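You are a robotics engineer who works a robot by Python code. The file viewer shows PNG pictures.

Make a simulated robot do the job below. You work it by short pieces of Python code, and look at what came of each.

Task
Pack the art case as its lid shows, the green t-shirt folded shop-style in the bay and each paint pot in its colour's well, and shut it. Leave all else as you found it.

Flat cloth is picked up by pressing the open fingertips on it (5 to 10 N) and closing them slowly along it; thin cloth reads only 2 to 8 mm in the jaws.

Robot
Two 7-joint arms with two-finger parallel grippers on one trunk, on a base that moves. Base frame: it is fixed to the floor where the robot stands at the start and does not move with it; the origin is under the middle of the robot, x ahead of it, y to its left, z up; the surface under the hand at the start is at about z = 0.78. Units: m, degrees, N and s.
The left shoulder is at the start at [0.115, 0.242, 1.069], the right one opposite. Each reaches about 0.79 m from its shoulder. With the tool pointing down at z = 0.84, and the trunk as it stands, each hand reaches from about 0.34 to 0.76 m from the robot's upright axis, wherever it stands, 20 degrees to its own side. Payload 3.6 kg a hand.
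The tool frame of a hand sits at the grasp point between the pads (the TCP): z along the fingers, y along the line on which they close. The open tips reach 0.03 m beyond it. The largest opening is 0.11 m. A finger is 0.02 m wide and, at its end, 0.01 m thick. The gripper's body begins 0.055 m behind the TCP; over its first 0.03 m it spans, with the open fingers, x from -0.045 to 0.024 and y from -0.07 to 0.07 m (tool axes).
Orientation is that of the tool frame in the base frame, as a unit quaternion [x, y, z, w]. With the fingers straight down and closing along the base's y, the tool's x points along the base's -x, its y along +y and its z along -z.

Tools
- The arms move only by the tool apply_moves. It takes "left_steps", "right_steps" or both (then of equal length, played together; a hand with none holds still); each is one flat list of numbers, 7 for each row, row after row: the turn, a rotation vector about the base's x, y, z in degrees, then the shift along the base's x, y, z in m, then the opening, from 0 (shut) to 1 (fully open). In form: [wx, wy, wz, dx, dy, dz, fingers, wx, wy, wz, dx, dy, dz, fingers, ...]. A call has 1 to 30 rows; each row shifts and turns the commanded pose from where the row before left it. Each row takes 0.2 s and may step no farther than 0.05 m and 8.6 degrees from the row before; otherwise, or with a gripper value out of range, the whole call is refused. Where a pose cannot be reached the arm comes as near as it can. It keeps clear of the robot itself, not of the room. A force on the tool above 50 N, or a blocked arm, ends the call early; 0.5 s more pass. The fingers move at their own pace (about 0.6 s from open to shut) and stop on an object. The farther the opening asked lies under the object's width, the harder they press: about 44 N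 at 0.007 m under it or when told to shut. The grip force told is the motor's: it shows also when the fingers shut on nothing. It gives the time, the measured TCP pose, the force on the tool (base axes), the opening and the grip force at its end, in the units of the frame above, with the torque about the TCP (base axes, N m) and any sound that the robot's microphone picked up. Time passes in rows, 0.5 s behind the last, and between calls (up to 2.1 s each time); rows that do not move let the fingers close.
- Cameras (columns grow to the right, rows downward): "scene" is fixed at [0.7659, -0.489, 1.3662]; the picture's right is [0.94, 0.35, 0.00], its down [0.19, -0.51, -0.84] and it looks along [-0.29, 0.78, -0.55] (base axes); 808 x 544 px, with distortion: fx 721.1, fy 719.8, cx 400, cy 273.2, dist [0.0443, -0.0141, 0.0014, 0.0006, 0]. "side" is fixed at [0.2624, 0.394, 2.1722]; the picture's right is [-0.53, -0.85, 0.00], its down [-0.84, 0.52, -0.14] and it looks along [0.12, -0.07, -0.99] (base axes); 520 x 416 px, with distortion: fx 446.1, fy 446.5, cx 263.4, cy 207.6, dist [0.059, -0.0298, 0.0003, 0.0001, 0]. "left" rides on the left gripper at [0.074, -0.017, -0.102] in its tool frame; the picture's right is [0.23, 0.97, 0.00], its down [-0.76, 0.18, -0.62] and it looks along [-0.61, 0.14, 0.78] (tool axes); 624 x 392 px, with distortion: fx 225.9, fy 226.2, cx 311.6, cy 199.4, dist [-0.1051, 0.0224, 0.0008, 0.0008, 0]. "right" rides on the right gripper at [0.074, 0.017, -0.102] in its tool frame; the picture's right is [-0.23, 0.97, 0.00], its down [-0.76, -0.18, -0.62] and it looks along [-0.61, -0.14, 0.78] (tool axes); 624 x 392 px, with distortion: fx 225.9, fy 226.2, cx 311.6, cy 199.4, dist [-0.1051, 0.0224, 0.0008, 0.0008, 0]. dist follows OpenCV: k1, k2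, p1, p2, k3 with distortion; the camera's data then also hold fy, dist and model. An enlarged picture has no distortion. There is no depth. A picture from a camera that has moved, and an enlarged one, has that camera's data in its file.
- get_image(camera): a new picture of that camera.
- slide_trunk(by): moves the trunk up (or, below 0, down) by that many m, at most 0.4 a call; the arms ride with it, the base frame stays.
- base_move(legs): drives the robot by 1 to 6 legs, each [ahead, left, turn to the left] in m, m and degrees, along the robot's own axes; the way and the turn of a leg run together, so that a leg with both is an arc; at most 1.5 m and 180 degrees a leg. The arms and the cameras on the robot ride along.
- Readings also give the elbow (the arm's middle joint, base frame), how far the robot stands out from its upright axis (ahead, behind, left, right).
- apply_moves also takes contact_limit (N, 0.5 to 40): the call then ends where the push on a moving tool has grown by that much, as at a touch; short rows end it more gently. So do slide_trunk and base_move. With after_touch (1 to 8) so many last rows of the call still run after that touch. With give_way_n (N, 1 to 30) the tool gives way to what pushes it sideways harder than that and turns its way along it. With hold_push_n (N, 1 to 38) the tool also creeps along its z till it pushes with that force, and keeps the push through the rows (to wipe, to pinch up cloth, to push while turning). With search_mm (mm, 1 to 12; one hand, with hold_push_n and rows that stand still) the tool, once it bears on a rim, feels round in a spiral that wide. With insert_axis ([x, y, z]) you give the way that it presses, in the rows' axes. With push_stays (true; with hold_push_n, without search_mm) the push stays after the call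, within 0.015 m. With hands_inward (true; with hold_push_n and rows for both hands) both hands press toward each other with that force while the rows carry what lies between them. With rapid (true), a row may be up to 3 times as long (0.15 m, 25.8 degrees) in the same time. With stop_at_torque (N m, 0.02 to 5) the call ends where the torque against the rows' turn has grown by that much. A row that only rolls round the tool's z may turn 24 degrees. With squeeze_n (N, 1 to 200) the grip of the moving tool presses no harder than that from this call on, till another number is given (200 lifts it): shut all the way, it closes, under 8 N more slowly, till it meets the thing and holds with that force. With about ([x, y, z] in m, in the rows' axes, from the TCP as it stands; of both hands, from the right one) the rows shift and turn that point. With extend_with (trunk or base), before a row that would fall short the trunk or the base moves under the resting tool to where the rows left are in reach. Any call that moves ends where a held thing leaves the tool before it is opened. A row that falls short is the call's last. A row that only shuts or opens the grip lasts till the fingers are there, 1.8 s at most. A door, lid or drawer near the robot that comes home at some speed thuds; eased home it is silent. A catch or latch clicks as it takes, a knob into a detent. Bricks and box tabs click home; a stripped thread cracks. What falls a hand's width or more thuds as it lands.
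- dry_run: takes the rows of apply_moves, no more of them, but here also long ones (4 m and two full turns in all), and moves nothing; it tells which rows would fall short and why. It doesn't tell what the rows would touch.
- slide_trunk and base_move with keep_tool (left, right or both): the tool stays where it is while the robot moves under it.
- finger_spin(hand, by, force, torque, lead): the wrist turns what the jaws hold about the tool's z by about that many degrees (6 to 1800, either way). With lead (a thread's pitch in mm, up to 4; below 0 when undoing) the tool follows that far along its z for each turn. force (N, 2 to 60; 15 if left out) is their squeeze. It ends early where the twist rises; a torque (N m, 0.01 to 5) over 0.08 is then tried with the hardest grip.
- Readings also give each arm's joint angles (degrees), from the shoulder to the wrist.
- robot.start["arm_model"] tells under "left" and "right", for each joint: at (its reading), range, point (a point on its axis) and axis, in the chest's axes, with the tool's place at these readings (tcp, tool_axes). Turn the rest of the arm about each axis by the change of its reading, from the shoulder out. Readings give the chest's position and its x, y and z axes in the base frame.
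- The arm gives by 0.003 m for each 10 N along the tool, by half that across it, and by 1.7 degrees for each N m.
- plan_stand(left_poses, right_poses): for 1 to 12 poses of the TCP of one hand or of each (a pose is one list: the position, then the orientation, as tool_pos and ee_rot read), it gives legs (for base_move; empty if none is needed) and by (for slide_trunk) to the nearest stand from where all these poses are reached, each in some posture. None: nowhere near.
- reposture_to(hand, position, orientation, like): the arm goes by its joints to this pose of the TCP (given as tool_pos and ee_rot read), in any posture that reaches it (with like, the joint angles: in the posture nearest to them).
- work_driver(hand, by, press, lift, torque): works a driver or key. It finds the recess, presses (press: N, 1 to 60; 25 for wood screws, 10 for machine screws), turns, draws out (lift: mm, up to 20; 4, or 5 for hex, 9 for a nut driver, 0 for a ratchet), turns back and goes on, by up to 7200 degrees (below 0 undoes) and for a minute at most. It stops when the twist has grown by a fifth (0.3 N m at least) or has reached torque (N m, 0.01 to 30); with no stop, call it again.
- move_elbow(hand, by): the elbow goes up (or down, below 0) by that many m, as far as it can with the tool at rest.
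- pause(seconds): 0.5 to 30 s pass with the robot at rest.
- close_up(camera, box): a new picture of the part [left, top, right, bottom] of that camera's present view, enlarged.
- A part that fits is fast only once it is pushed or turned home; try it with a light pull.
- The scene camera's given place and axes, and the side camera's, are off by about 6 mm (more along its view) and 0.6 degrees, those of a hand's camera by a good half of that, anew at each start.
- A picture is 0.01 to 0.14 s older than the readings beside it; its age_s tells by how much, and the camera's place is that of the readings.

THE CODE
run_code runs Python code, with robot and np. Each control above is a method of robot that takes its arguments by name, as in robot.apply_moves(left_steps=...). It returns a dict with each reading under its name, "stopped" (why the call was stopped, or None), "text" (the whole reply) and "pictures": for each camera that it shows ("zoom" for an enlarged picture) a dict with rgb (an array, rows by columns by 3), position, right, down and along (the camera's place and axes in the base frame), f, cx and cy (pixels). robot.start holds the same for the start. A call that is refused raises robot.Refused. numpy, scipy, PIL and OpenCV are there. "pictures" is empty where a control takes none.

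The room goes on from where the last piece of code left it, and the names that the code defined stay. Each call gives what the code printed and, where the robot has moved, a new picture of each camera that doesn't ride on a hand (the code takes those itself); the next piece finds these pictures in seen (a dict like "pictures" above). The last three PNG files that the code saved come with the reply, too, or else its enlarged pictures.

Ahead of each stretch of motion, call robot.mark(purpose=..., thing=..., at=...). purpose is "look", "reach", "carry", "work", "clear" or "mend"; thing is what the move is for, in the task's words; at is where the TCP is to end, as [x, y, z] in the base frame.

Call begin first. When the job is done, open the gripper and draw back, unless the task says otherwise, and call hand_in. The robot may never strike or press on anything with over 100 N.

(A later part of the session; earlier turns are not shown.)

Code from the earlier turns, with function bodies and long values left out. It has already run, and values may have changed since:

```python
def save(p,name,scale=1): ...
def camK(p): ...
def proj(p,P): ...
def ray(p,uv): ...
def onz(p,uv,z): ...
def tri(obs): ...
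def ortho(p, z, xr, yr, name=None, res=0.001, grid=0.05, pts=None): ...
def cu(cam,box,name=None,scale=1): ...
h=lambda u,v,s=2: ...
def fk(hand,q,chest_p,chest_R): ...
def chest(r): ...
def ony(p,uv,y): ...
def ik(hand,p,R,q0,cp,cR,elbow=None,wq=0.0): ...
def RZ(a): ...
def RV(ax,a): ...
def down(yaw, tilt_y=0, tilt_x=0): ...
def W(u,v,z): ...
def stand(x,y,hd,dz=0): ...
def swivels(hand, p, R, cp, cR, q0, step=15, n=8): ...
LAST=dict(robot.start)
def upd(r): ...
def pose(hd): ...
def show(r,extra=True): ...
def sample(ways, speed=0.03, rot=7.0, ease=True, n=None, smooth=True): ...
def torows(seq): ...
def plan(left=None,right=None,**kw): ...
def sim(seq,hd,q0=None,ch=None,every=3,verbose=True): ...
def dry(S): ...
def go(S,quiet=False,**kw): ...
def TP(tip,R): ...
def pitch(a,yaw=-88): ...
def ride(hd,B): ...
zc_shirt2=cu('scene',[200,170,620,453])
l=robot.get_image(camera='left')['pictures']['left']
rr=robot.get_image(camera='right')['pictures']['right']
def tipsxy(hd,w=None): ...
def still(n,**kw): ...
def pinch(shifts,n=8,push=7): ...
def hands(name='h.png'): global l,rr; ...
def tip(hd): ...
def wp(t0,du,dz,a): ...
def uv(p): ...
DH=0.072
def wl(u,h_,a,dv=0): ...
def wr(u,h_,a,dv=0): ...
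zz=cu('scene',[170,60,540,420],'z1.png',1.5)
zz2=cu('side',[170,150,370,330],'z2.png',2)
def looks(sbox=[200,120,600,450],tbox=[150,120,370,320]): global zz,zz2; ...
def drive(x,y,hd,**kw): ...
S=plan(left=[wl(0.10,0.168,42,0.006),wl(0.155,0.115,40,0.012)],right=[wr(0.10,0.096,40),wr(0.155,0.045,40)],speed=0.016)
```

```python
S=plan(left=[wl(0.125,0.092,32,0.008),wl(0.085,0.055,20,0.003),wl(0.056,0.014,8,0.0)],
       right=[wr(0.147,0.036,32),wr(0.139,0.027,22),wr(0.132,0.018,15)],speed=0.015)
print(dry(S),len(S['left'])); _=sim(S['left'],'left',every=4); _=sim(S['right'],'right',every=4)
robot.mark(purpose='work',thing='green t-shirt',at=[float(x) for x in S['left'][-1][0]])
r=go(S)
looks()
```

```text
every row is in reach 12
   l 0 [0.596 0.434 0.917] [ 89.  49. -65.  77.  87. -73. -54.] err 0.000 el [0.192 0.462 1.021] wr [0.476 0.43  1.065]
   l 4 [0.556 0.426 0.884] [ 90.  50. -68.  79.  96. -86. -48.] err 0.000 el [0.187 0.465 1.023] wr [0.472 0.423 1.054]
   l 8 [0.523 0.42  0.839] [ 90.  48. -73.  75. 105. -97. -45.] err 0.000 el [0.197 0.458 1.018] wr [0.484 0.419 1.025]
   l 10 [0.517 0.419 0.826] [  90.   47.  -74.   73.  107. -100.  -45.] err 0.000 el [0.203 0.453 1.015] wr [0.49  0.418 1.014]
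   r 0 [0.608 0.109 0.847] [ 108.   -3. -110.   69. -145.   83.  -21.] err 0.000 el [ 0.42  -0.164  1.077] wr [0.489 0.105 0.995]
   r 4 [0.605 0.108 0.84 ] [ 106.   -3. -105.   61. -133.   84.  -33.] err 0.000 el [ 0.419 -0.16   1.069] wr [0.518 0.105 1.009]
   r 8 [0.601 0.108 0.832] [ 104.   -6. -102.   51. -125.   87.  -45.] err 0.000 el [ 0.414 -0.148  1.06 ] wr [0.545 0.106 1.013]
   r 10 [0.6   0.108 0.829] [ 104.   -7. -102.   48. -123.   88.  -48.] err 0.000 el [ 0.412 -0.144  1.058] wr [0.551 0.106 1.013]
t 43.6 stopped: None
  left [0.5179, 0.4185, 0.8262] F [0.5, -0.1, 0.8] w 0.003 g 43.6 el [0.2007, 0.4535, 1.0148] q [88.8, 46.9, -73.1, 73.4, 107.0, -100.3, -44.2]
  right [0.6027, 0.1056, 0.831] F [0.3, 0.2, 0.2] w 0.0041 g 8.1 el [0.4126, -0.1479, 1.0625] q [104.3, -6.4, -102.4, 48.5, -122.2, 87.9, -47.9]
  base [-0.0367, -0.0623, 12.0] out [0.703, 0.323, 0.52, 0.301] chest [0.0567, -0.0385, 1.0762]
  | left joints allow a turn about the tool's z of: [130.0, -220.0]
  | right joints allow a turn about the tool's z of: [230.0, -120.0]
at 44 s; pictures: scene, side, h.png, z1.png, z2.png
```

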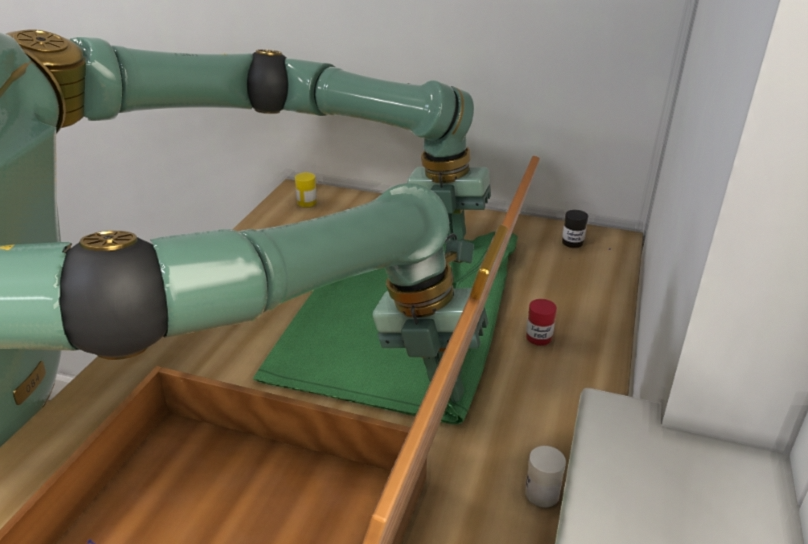

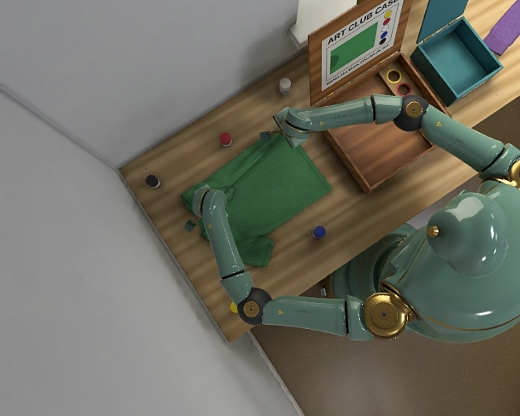

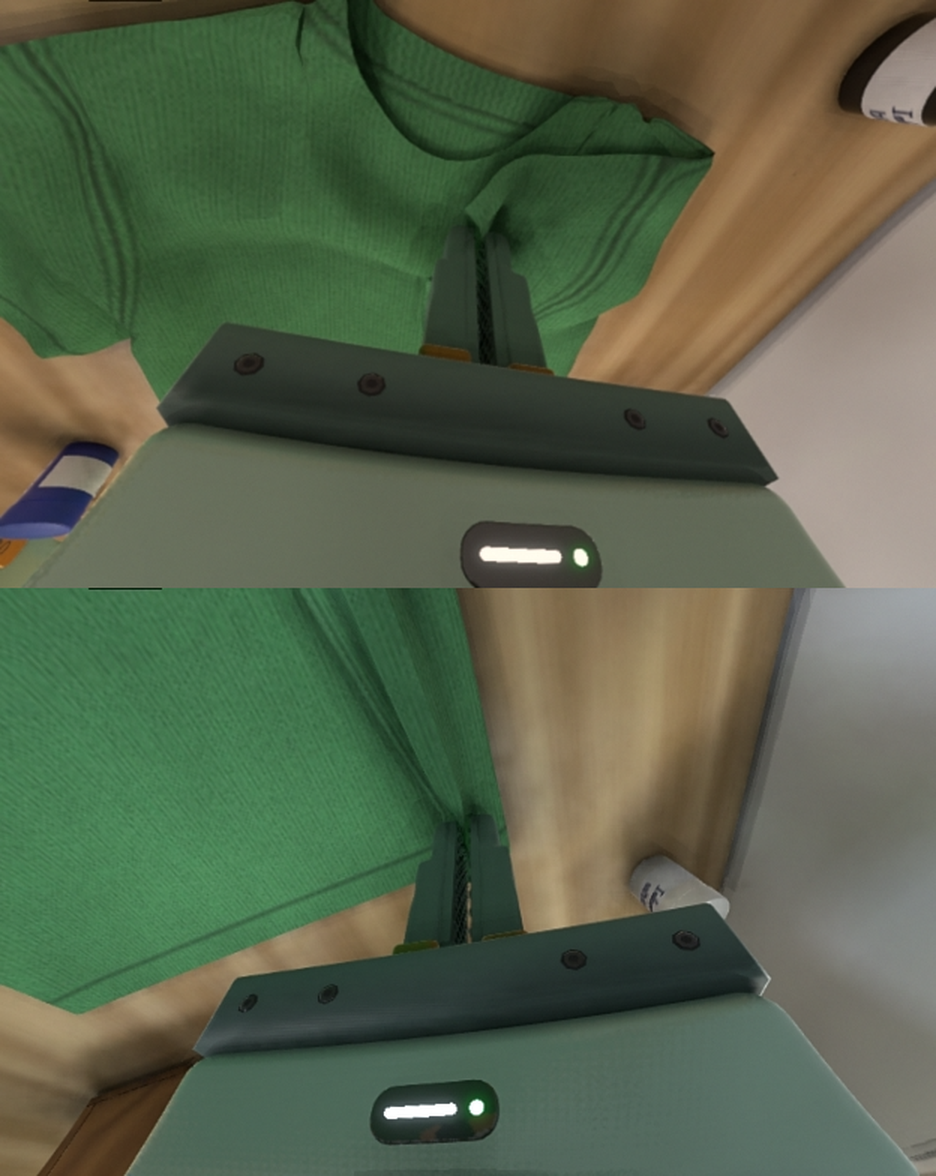

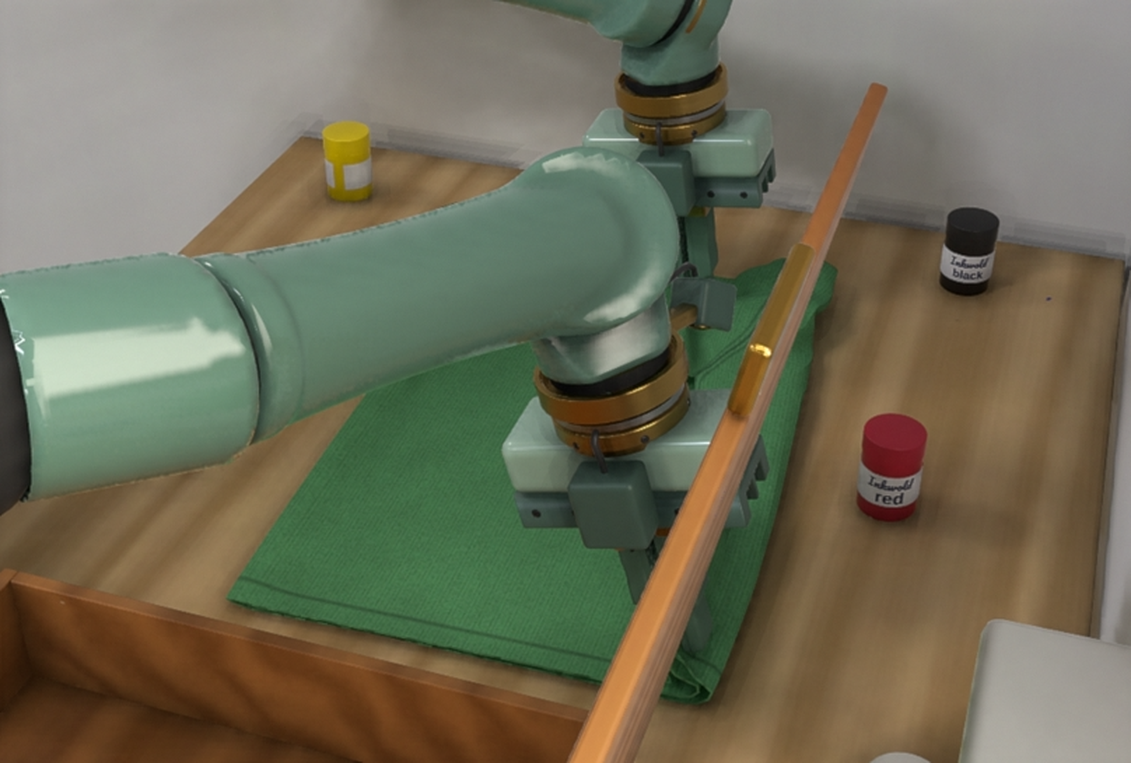

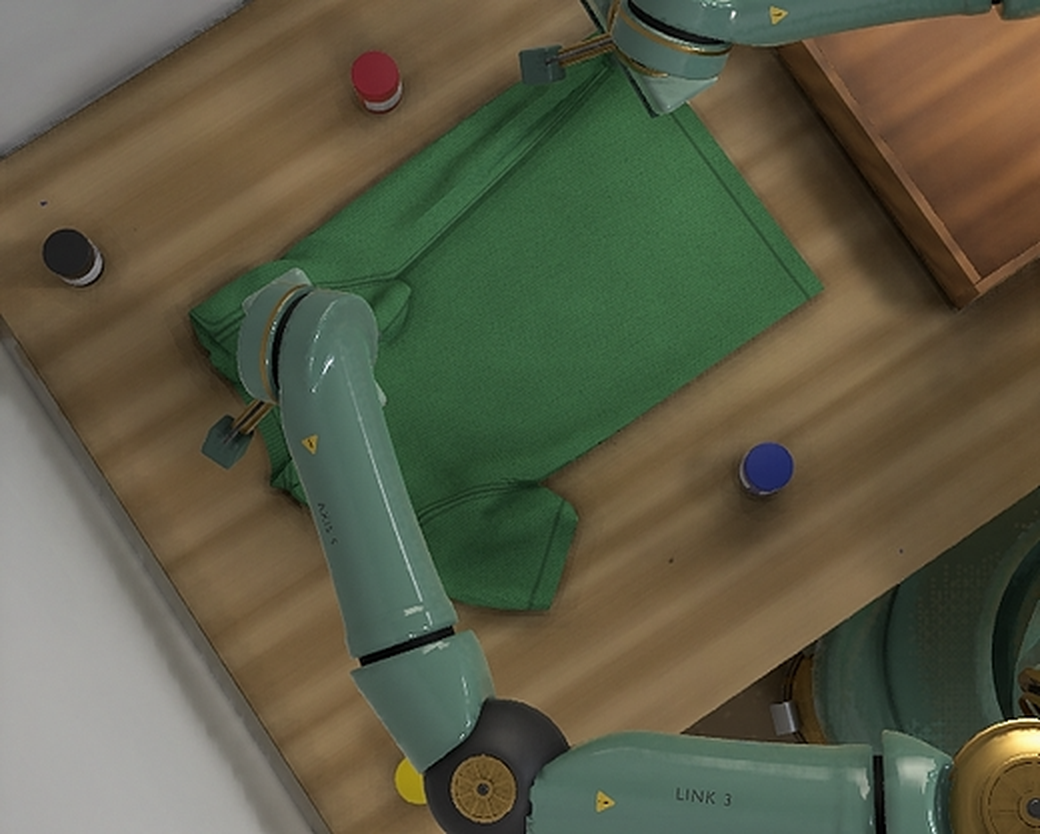

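```python
ortho(l,0.79,(0.30,0.68),(0.28,0.56),'o1.png',res=0.0005,grid=0.05)
ortho(zz2,0.787,(0.22,0.72),(0.04,0.58),'o2.png',res=0.0007,grid=0.05)
for q in [(708,702),(760,560),(790,450),(815,330),(836,280)]:
    print(q,uv(onz(zz,[h(*q,1.4)],0.789)[0]))
a=cu('scene',[400,350,520,440],'z1.png',1.1)
```

```text
(708, 702) [ 0.151 -0.011]
(760, 560) [0.151 0.1  ]
(790, 450) [0.146 0.201]
(815, 330) [0.134 0.335]
(836, 280) [0.135 0.402]
at 44 s; pictures: o1.png, o2.png, z1.png
```

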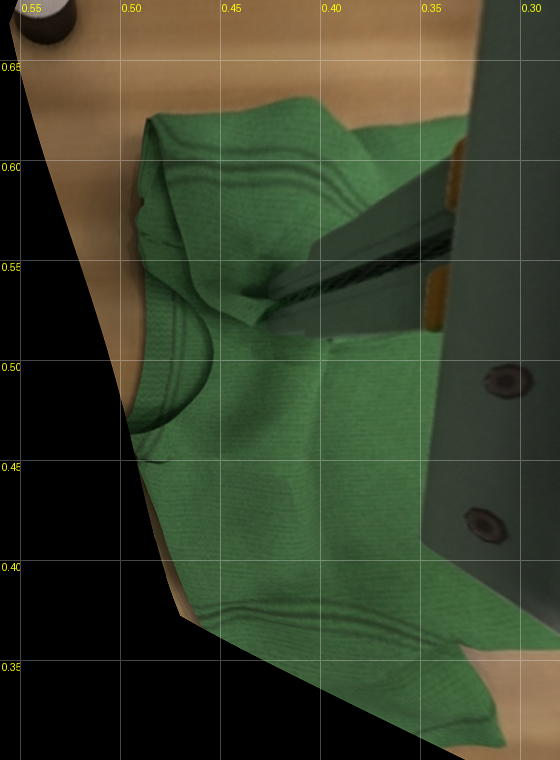

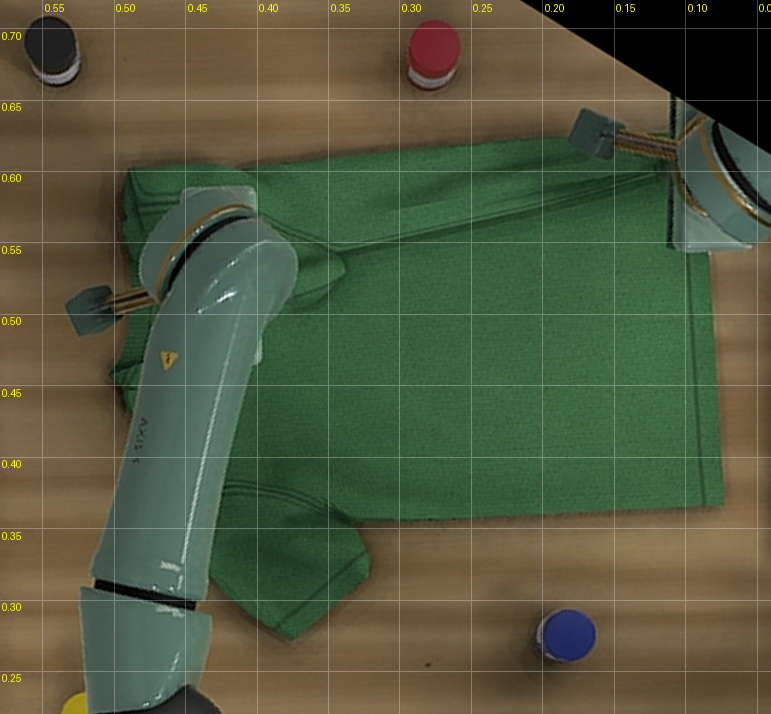

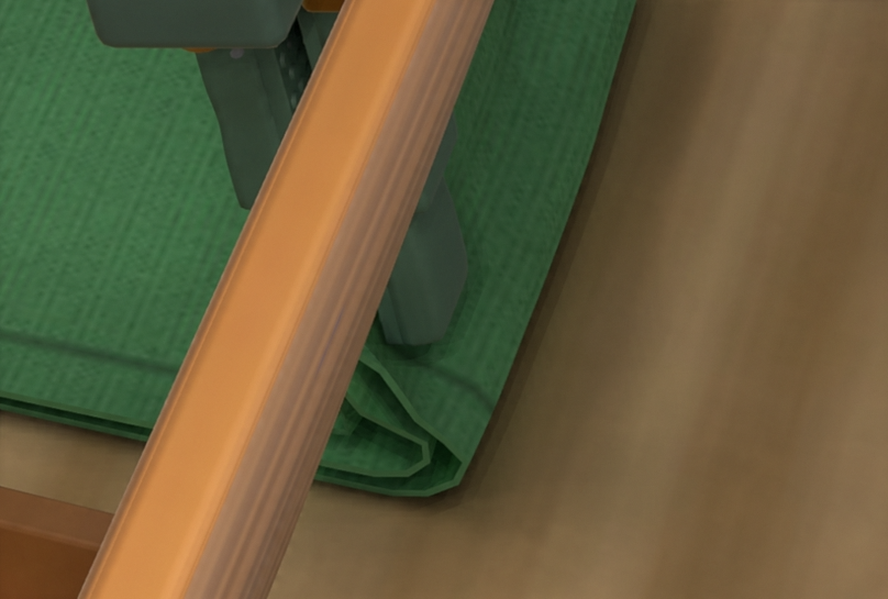

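```python
a=cu('left',[170,0,400,145],'z1.png',2)
b=cu('left',[300,40,490,160],'z2.png',1.8)
ortho(zc_shirt2,0.783,(0.34,0.58),(0.40,0.56),'o1.png',res=0.0003,grid=0)
```

```text
at 44 s; pictures: z1.png, z2.png, o1.png
```

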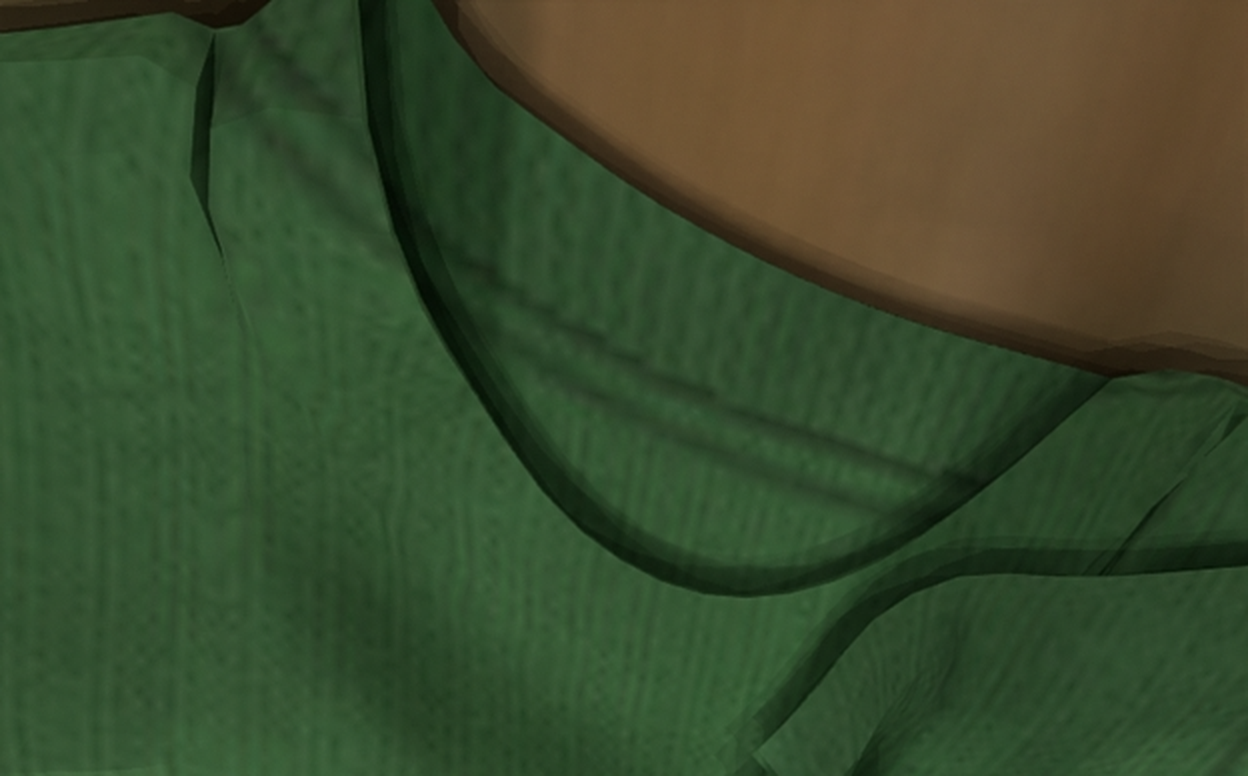

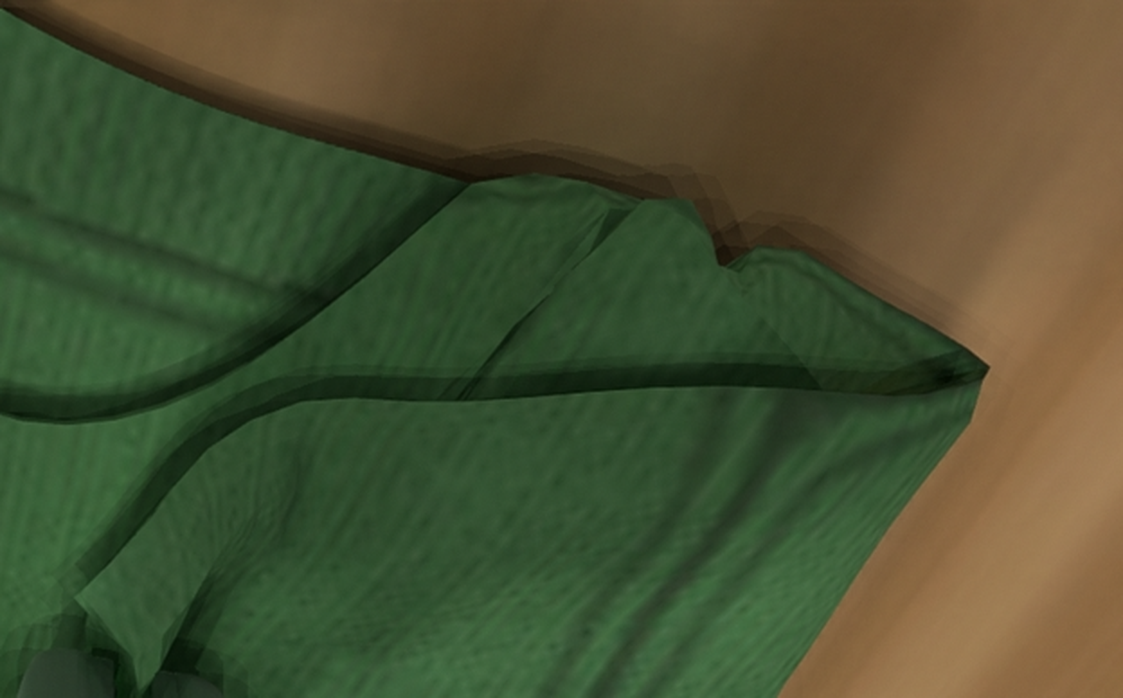

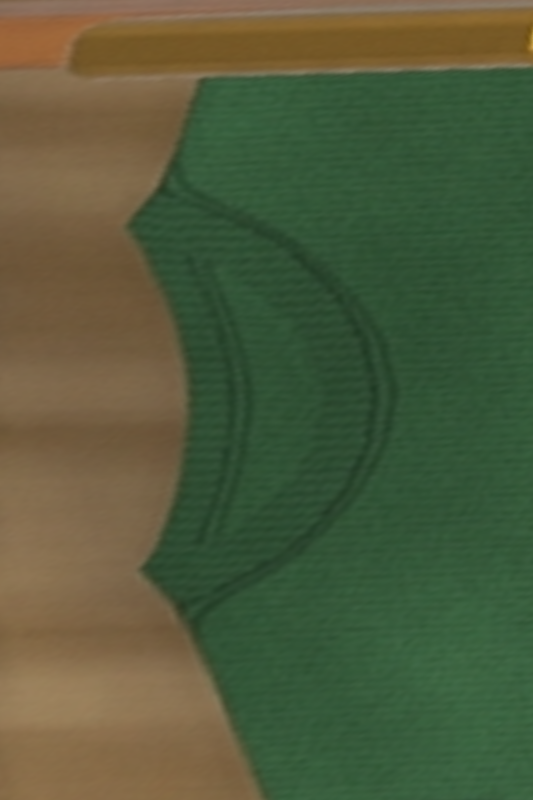

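```python
Lw=[wl(0.10,0.07,20),wl(0.148,0.13,35),wl(0.162,0.25,52),wl(0.168,0.385,68),wl(0.205,0.435,76),wl(0.24,0.464,80)]
Rw=[wr(0.14,0.03,22),wr(0.15,0.06,35),wr(0.162,0.178,50),wr(0.168,0.313,64),wr(0.205,0.363,73),wr(0.24,0.392,78)]
S=plan(left=Lw,right=Rw,speed=0.022)
print(dry(S),len(S['left'])); _=sim(S['left'],'left',every=4); _=sim(S['right'],'right',every=4)
```

```text
every row is in reach 25
   l 0 [0.522 0.419 0.833] [  89.   47.  -73.   73.  106. -100.  -45.] err 0.000 el [0.203 0.453 1.015] wr [0.49  0.418 1.02 ]
   l 4 [0.57  0.421 0.898] [ 92.  47. -68.  74.  98. -90. -48.] err 0.000 el [0.206 0.453 1.029] wr [0.49  0.418 1.071]
   l 8 [0.6   0.422 0.975] [ 94.  48. -63.  78.  90. -80. -50.] err 0.000 el [0.199 0.46  1.041] wr [0.475 0.418 1.118]
   l 12 [0.603 0.422 1.063] [ 98.  50. -59.  83.  86. -75. -50.] err 0.000 el [0.19  0.467 1.059] wr [0.451 0.417 1.176]
   l 16 [0.604 0.422 1.151] [103.  50. -55.  83.  83. -73. -50.] err 0.000 el [0.193 0.466 1.08 ] wr [0.433 0.416 1.234]
   l 20 [0.64  0.423 1.224] [108.  42. -52.  71.  76. -63. -58.] err 0.000 el [0.223 0.442 1.1  ] wr [0.456 0.417 1.27 ]
   l 23 [0.675 0.425 1.251] [111.  35. -52.  57.  74. -56. -67.] err 0.000 el [0.251 0.413 1.118] wr [0.488 0.418 1.284]
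   r 0 [0.603 0.106 0.831] [ 104.   -6. -103.   49. -123.   87.  -47.] err 0.000 el [ 0.413 -0.147  1.06 ] wr [0.551 0.103 1.014]
   r 4 [0.606 0.108 0.846] [ 107.   -4. -105.   60. -131.   85.  -35.] err 0.000 el [ 0.418 -0.16   1.073] wr [0.522 0.105 1.016]
   r 8 [0.611 0.108 0.898] [ 114.   -2. -108.   71. -142.   86.  -23.] err 0.000 el [ 0.42  -0.17   1.109] wr [0.488 0.104 1.043]
   r 12 [0.615 0.108 0.992] [ 124.   -1. -109.   76. -146.   90.  -21.] err 0.000 el [ 0.409 -0.176  1.164] wr [0.467 0.103 1.111]
   r 16 [0.616 0.108 1.081] [ 133.   -1. -108.   77. -148.   93.  -23.] err 0.000 el [ 0.392 -0.179  1.209] wr [0.45  0.102 1.174]
   r 20 [0.651 0.109 1.153] [ 136.   -3. -109.   69. -153.   88.  -24.] err 0.000 el [ 0.382 -0.172  1.222] wr [0.47  0.103 1.209]
   r 23 [0.686 0.111 1.18 ] [ 134.   -5. -109.   59. -155.   81.  -26.] err 0.000 el [ 0.382 -0.16   1.212] wr [0.501 0.104 1.22 ]
at 44 s; pictures: scene, side
```

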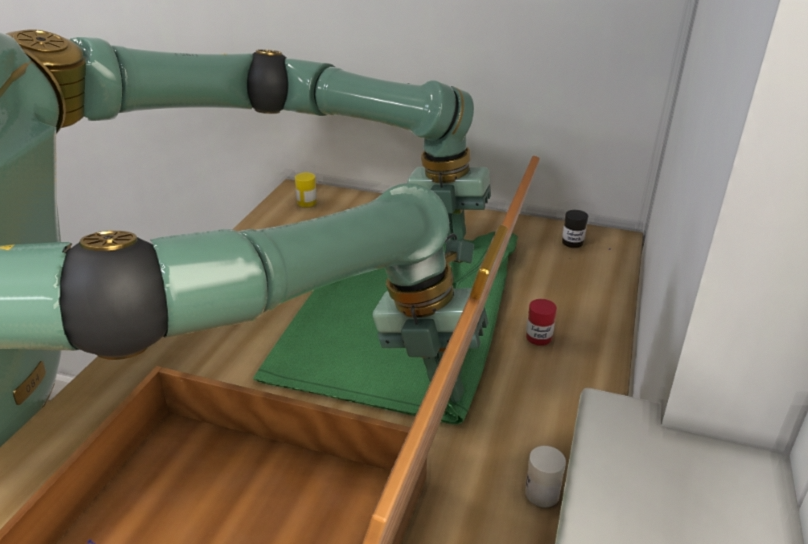

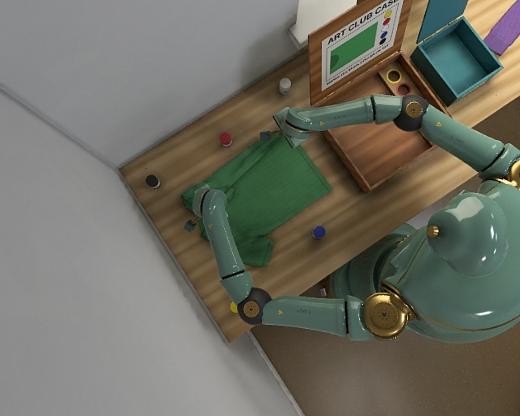

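```python
robot.mark(purpose='mend',thing='green t-shirt',at=[float(x) for x in S['left'][-1][0]])
r=go(S)
looks(sbox=[440,0,808,400],tbox=[110,50,330,250])
```

```text
t 48.8 stopped: None
  left [0.6741, 0.4255, 1.2506] F [-1.5, -0.4, -1.1] w 0.0028 g 43.8 el [0.2476, 0.4131, 1.1148] q [111.2, 35.1, -51.9, 58.4, 73.8, -56.3, -66.2]
  right [0.6868, 0.1134, 1.179] F [-0.9, 0.3, -0.6] w 0.0038 g 7.0 el [0.3715, -0.1487, 1.2237] q [137.3, -6.9, -115.3, 58.6, -149.2, 78.4, -22.3]
  base [-0.0367, -0.0623, 12.0] out [0.829, 0.323, 0.477, 0.301] chest [0.0567, -0.0385, 1.0763]
  | left joints allow a turn about the tool's z of: [100.0, -250.0]
  | right joints allow a turn about the tool's z of: [200.0, -160.0]
at 52 s; pictures: scene, side, h.png, z1.png, z2.png
```

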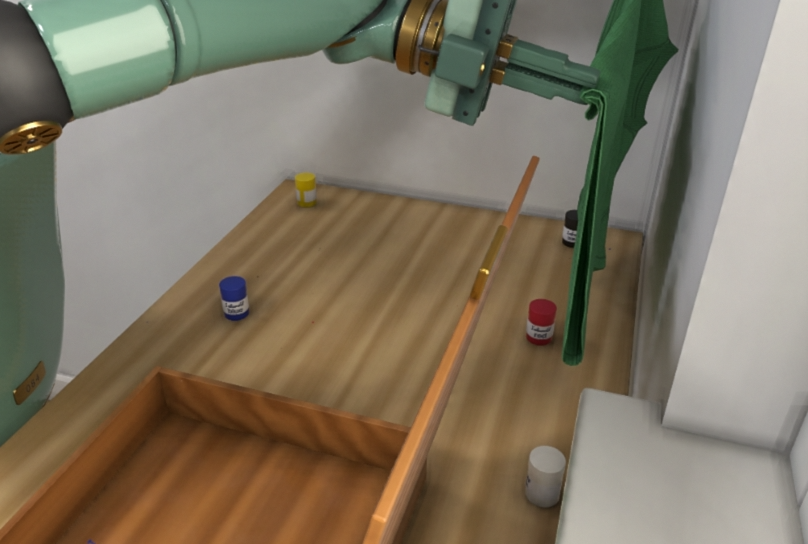

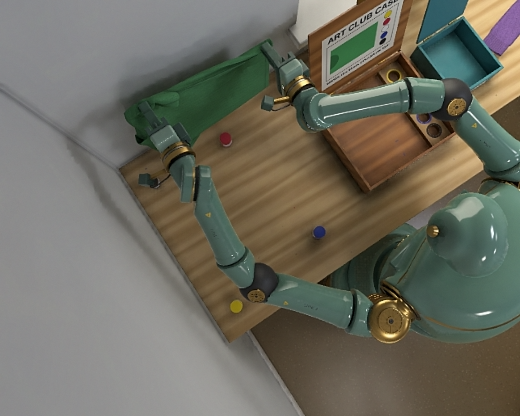

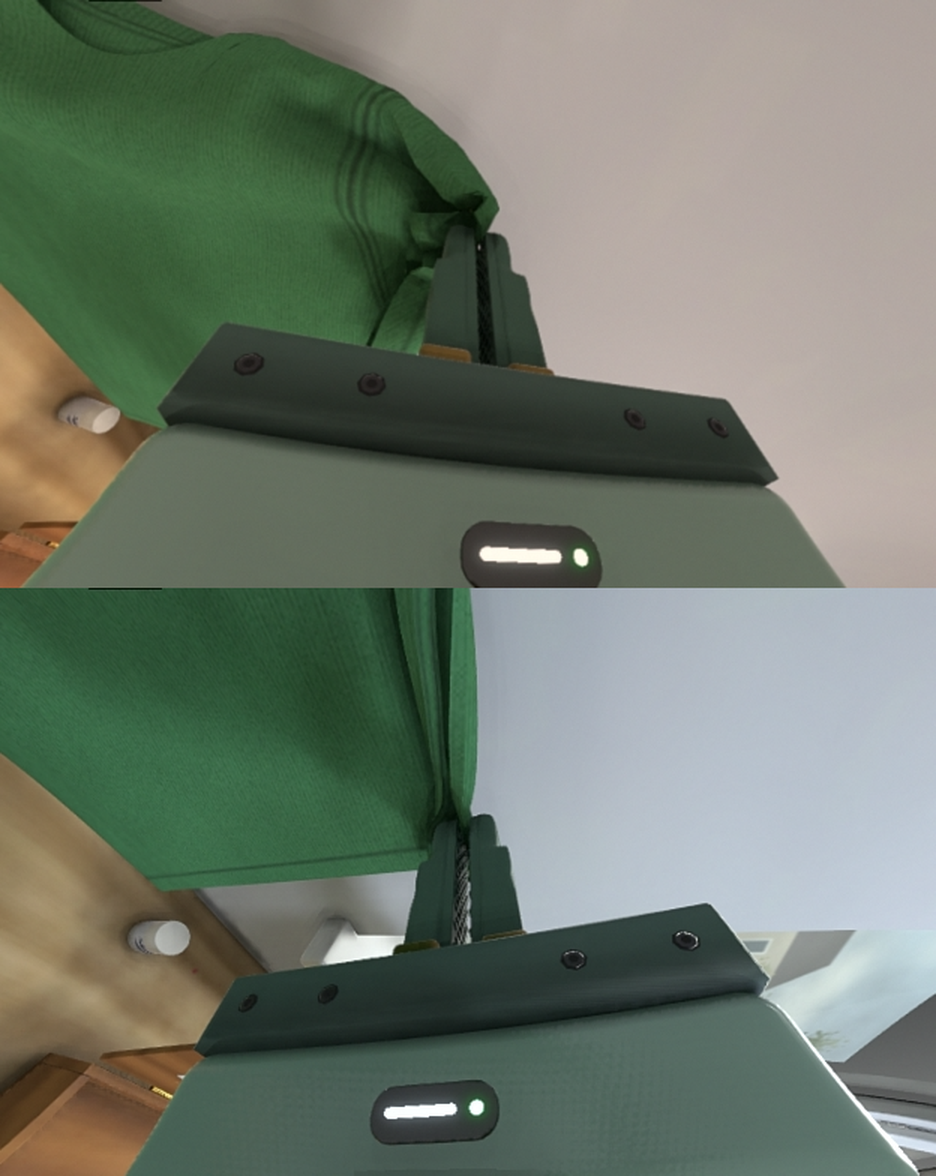

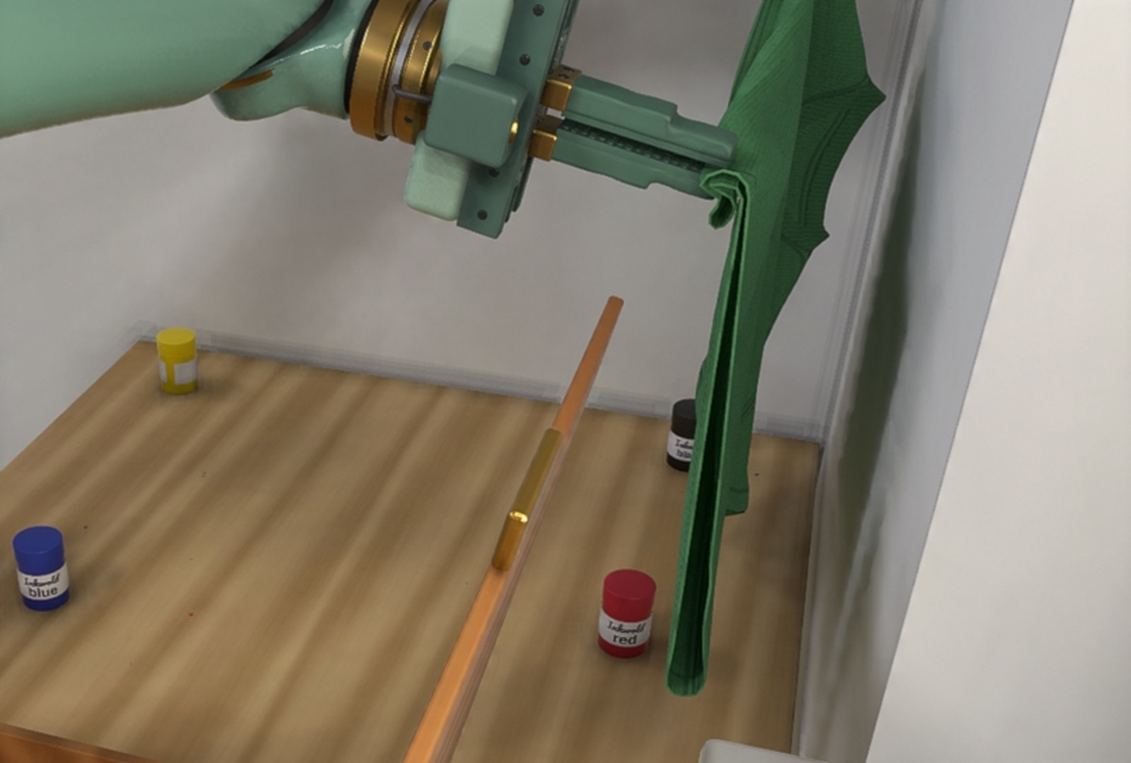

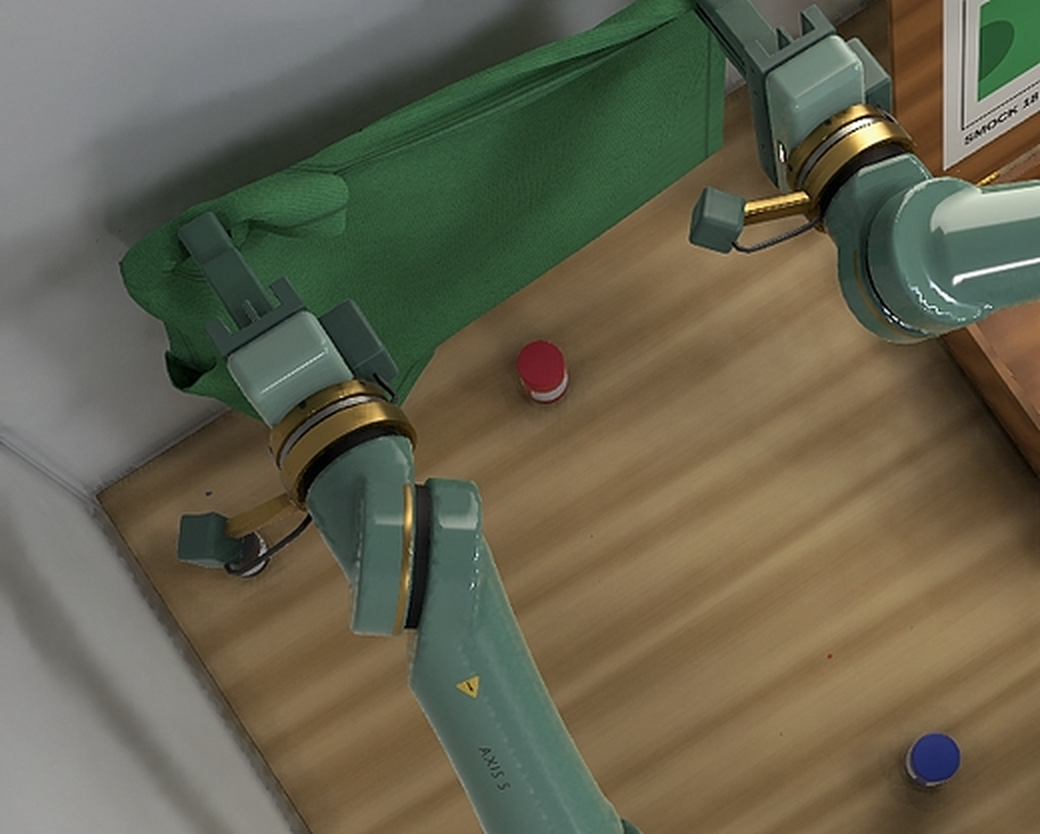

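```python
print('hem corner',*tri([(zz,h(686,694,1.4)),(zz2,h(722,148))]))
for z in (0.79,0.80,0.81): X=onz(zz,[h(746,511,1.4)],z)[0]; print(z,X,uv(X))
print(uv(tip('left')),uv(tip('right')),tip('left'),tip('right'))
P=[(0.195,0.455,72),(0.17,0.44,68),(0.125,0.41,60),(0.082,0.368,52),(0.045,0.338,46),(-0.005,0.29,38),(-0.06,0.238,28)]
S=plan(left=[wl(u,h_,a) for u,h_,a in P],right=[wr(u,h_-DH,a-3) for u,h_,a in P],speed=0.017)
print(dry(S),len(S['left'])); _=sim(S['left'],'left',every=5); _=sim(S['right'],'right',every=6)
```

```text
hem corner [0.729 0.092 0.891] [0.0045, 0.0045]
0.79 [0.734 0.453 0.79 ] [0.271 0.362]
0.8 [0.735 0.437 0.8  ] [0.271 0.346]
0.81 [0.736 0.42  0.81 ] [0.271 0.329]
[0.239 0.337] [0.241 0.024] [0.704 0.427 1.245] [0.716 0.114 1.173]
every row is in reach 25
   l 0 [0.668 0.425 1.251] [112.  36. -52.  59.  75. -58. -65.] err 0.000 el [0.247 0.416 1.119] wr [0.482 0.417 1.288]
   l 5 [0.598 0.422 1.228] [112.  46. -54.  76.  88. -79. -52.] err 0.000 el [0.206 0.453 1.118] wr [0.424 0.416 1.304]
   l 10 [0.534 0.42  1.179] [112.  55. -57.  89. 101. -93. -41.] err 0.000 el [0.163 0.48  1.11 ] wr [0.38  0.414 1.29 ]
   l 15 [0.473 0.418 1.126] [ 111.   65.  -61.  101.  112. -102.  -34.] err 0.000 el [0.118 0.499 1.102] wr [0.342 0.413 1.265]
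   l 20 [0.415 0.416 1.07 ] [ 110.   73.  -64.  111.  121. -107.  -29.] err 0.000 el [0.076 0.51  1.093] wr [0.312 0.412 1.23 ]
   l 23 [0.391 0.415 1.046] [ 109.   76.  -66.  114.  124. -109.  -27.] err 0.000 el [0.061 0.512 1.089] wr [0.302 0.412 1.214]
   r 0 [0.681 0.113 1.179] [ 138.   -7. -115.   59. -148.   79.  -23.] err 0.000 el [ 0.372 -0.154  1.226] wr [0.496 0.107 1.222]
   r 6 [0.596 0.108 1.15 ] [ 144.   -2. -110.   75. -136.   91.  -27.] err 0.000 el [ 0.36  -0.179  1.257] wr [0.43  0.102 1.242]
   r 12 [0.522 0.105 1.087] [ 143.   -1. -106.   87. -128.   98.  -23.] err 0.000 el [ 0.366 -0.186  1.254] wr [0.384 0.1   1.217]
   r 18 [0.45  0.102 1.021] [ 138.   -1. -102.   97. -124.  101.  -15.] err 0.000 el [ 0.379 -0.183  1.233] wr [0.343 0.099 1.178]
   r 23 [0.403 0.101 0.975] [ 132.   -1. -100.  101. -121.  102.  -10.] err 0.000 el [ 0.392 -0.177  1.206] wr [0.323 0.098 1.147]
at 55 s; pictures: scene, side
```

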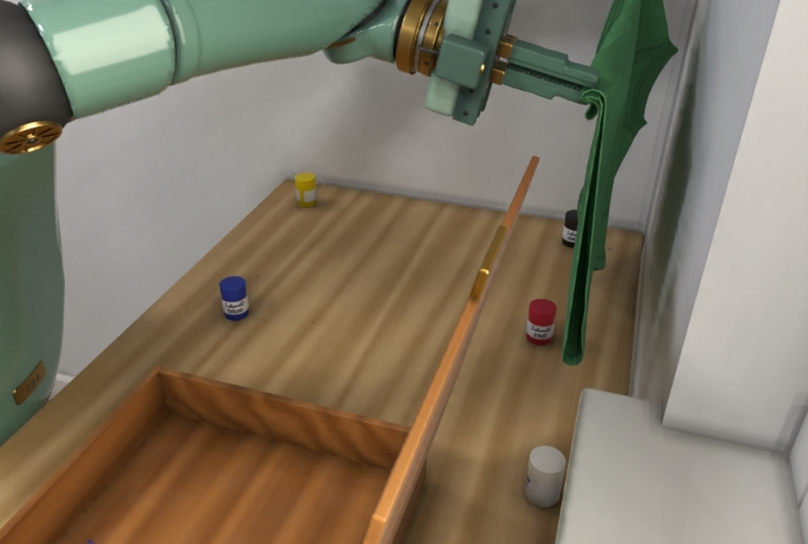

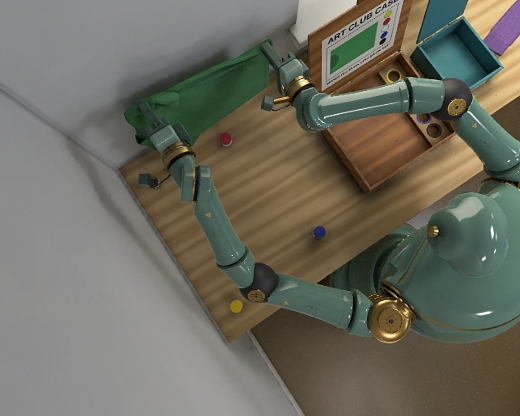

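```python
P=[(0.205,0.458,72),(0.183,0.444,66),(0.163,0.415,60),(0.133,0.375,50),(0.095,0.343,42),(0.048,0.295,32),(-0.006,0.24,22)]
S=plan(left=[wl(u,h_,a) for u,h_,a in P],right=[wr(u,h_-DH,a-3) for u,h_,a in P],speed=0.017,rot=5)
print(dry(S),len(S['left'])); res=sim(S['left'],'left',verbose=False); print(max(x[2][3][1] for x in res))
robot.mark(purpose='mend',thing='green t-shirt',at=[float(x) for x in S['left'][-1][0]])
r=go(S)
looks(sbox=[250,100,630,440])
```

```text
every row is in reach 22
0.4956735333053379
t 60.6 stopped: None
  left [0.4467, 0.4175, 1.0506] F [-0.2, -0.4, -0.7] w 0.0028 g 43.6 el [0.1275, 0.4963, 1.1] q [111.0, 63.5, -69.0, 98.2, 126.1, -116.9, -26.9]
  right [0.4599, 0.1005, 0.9799] F [0.8, 0.9, 0.4] w 0.0037 g 6.5 el [0.4017, -0.1902, 1.1966] q [129.7, 1.4, -101.2, 89.7, -114.0, 98.4, -23.4]
  base [-0.0367, -0.0623, 12.0] out [0.607, 0.323, 0.58, 0.3] chest [0.0565, -0.0386, 1.0768]
  | left joints allow a turn about the tool's z of: [170.0, -210.0]
  | right joints allow a turn about the tool's z of: [220.0, -150.0]
at 61 s; pictures: scene, side, h.png, z1.png, z2.png
```

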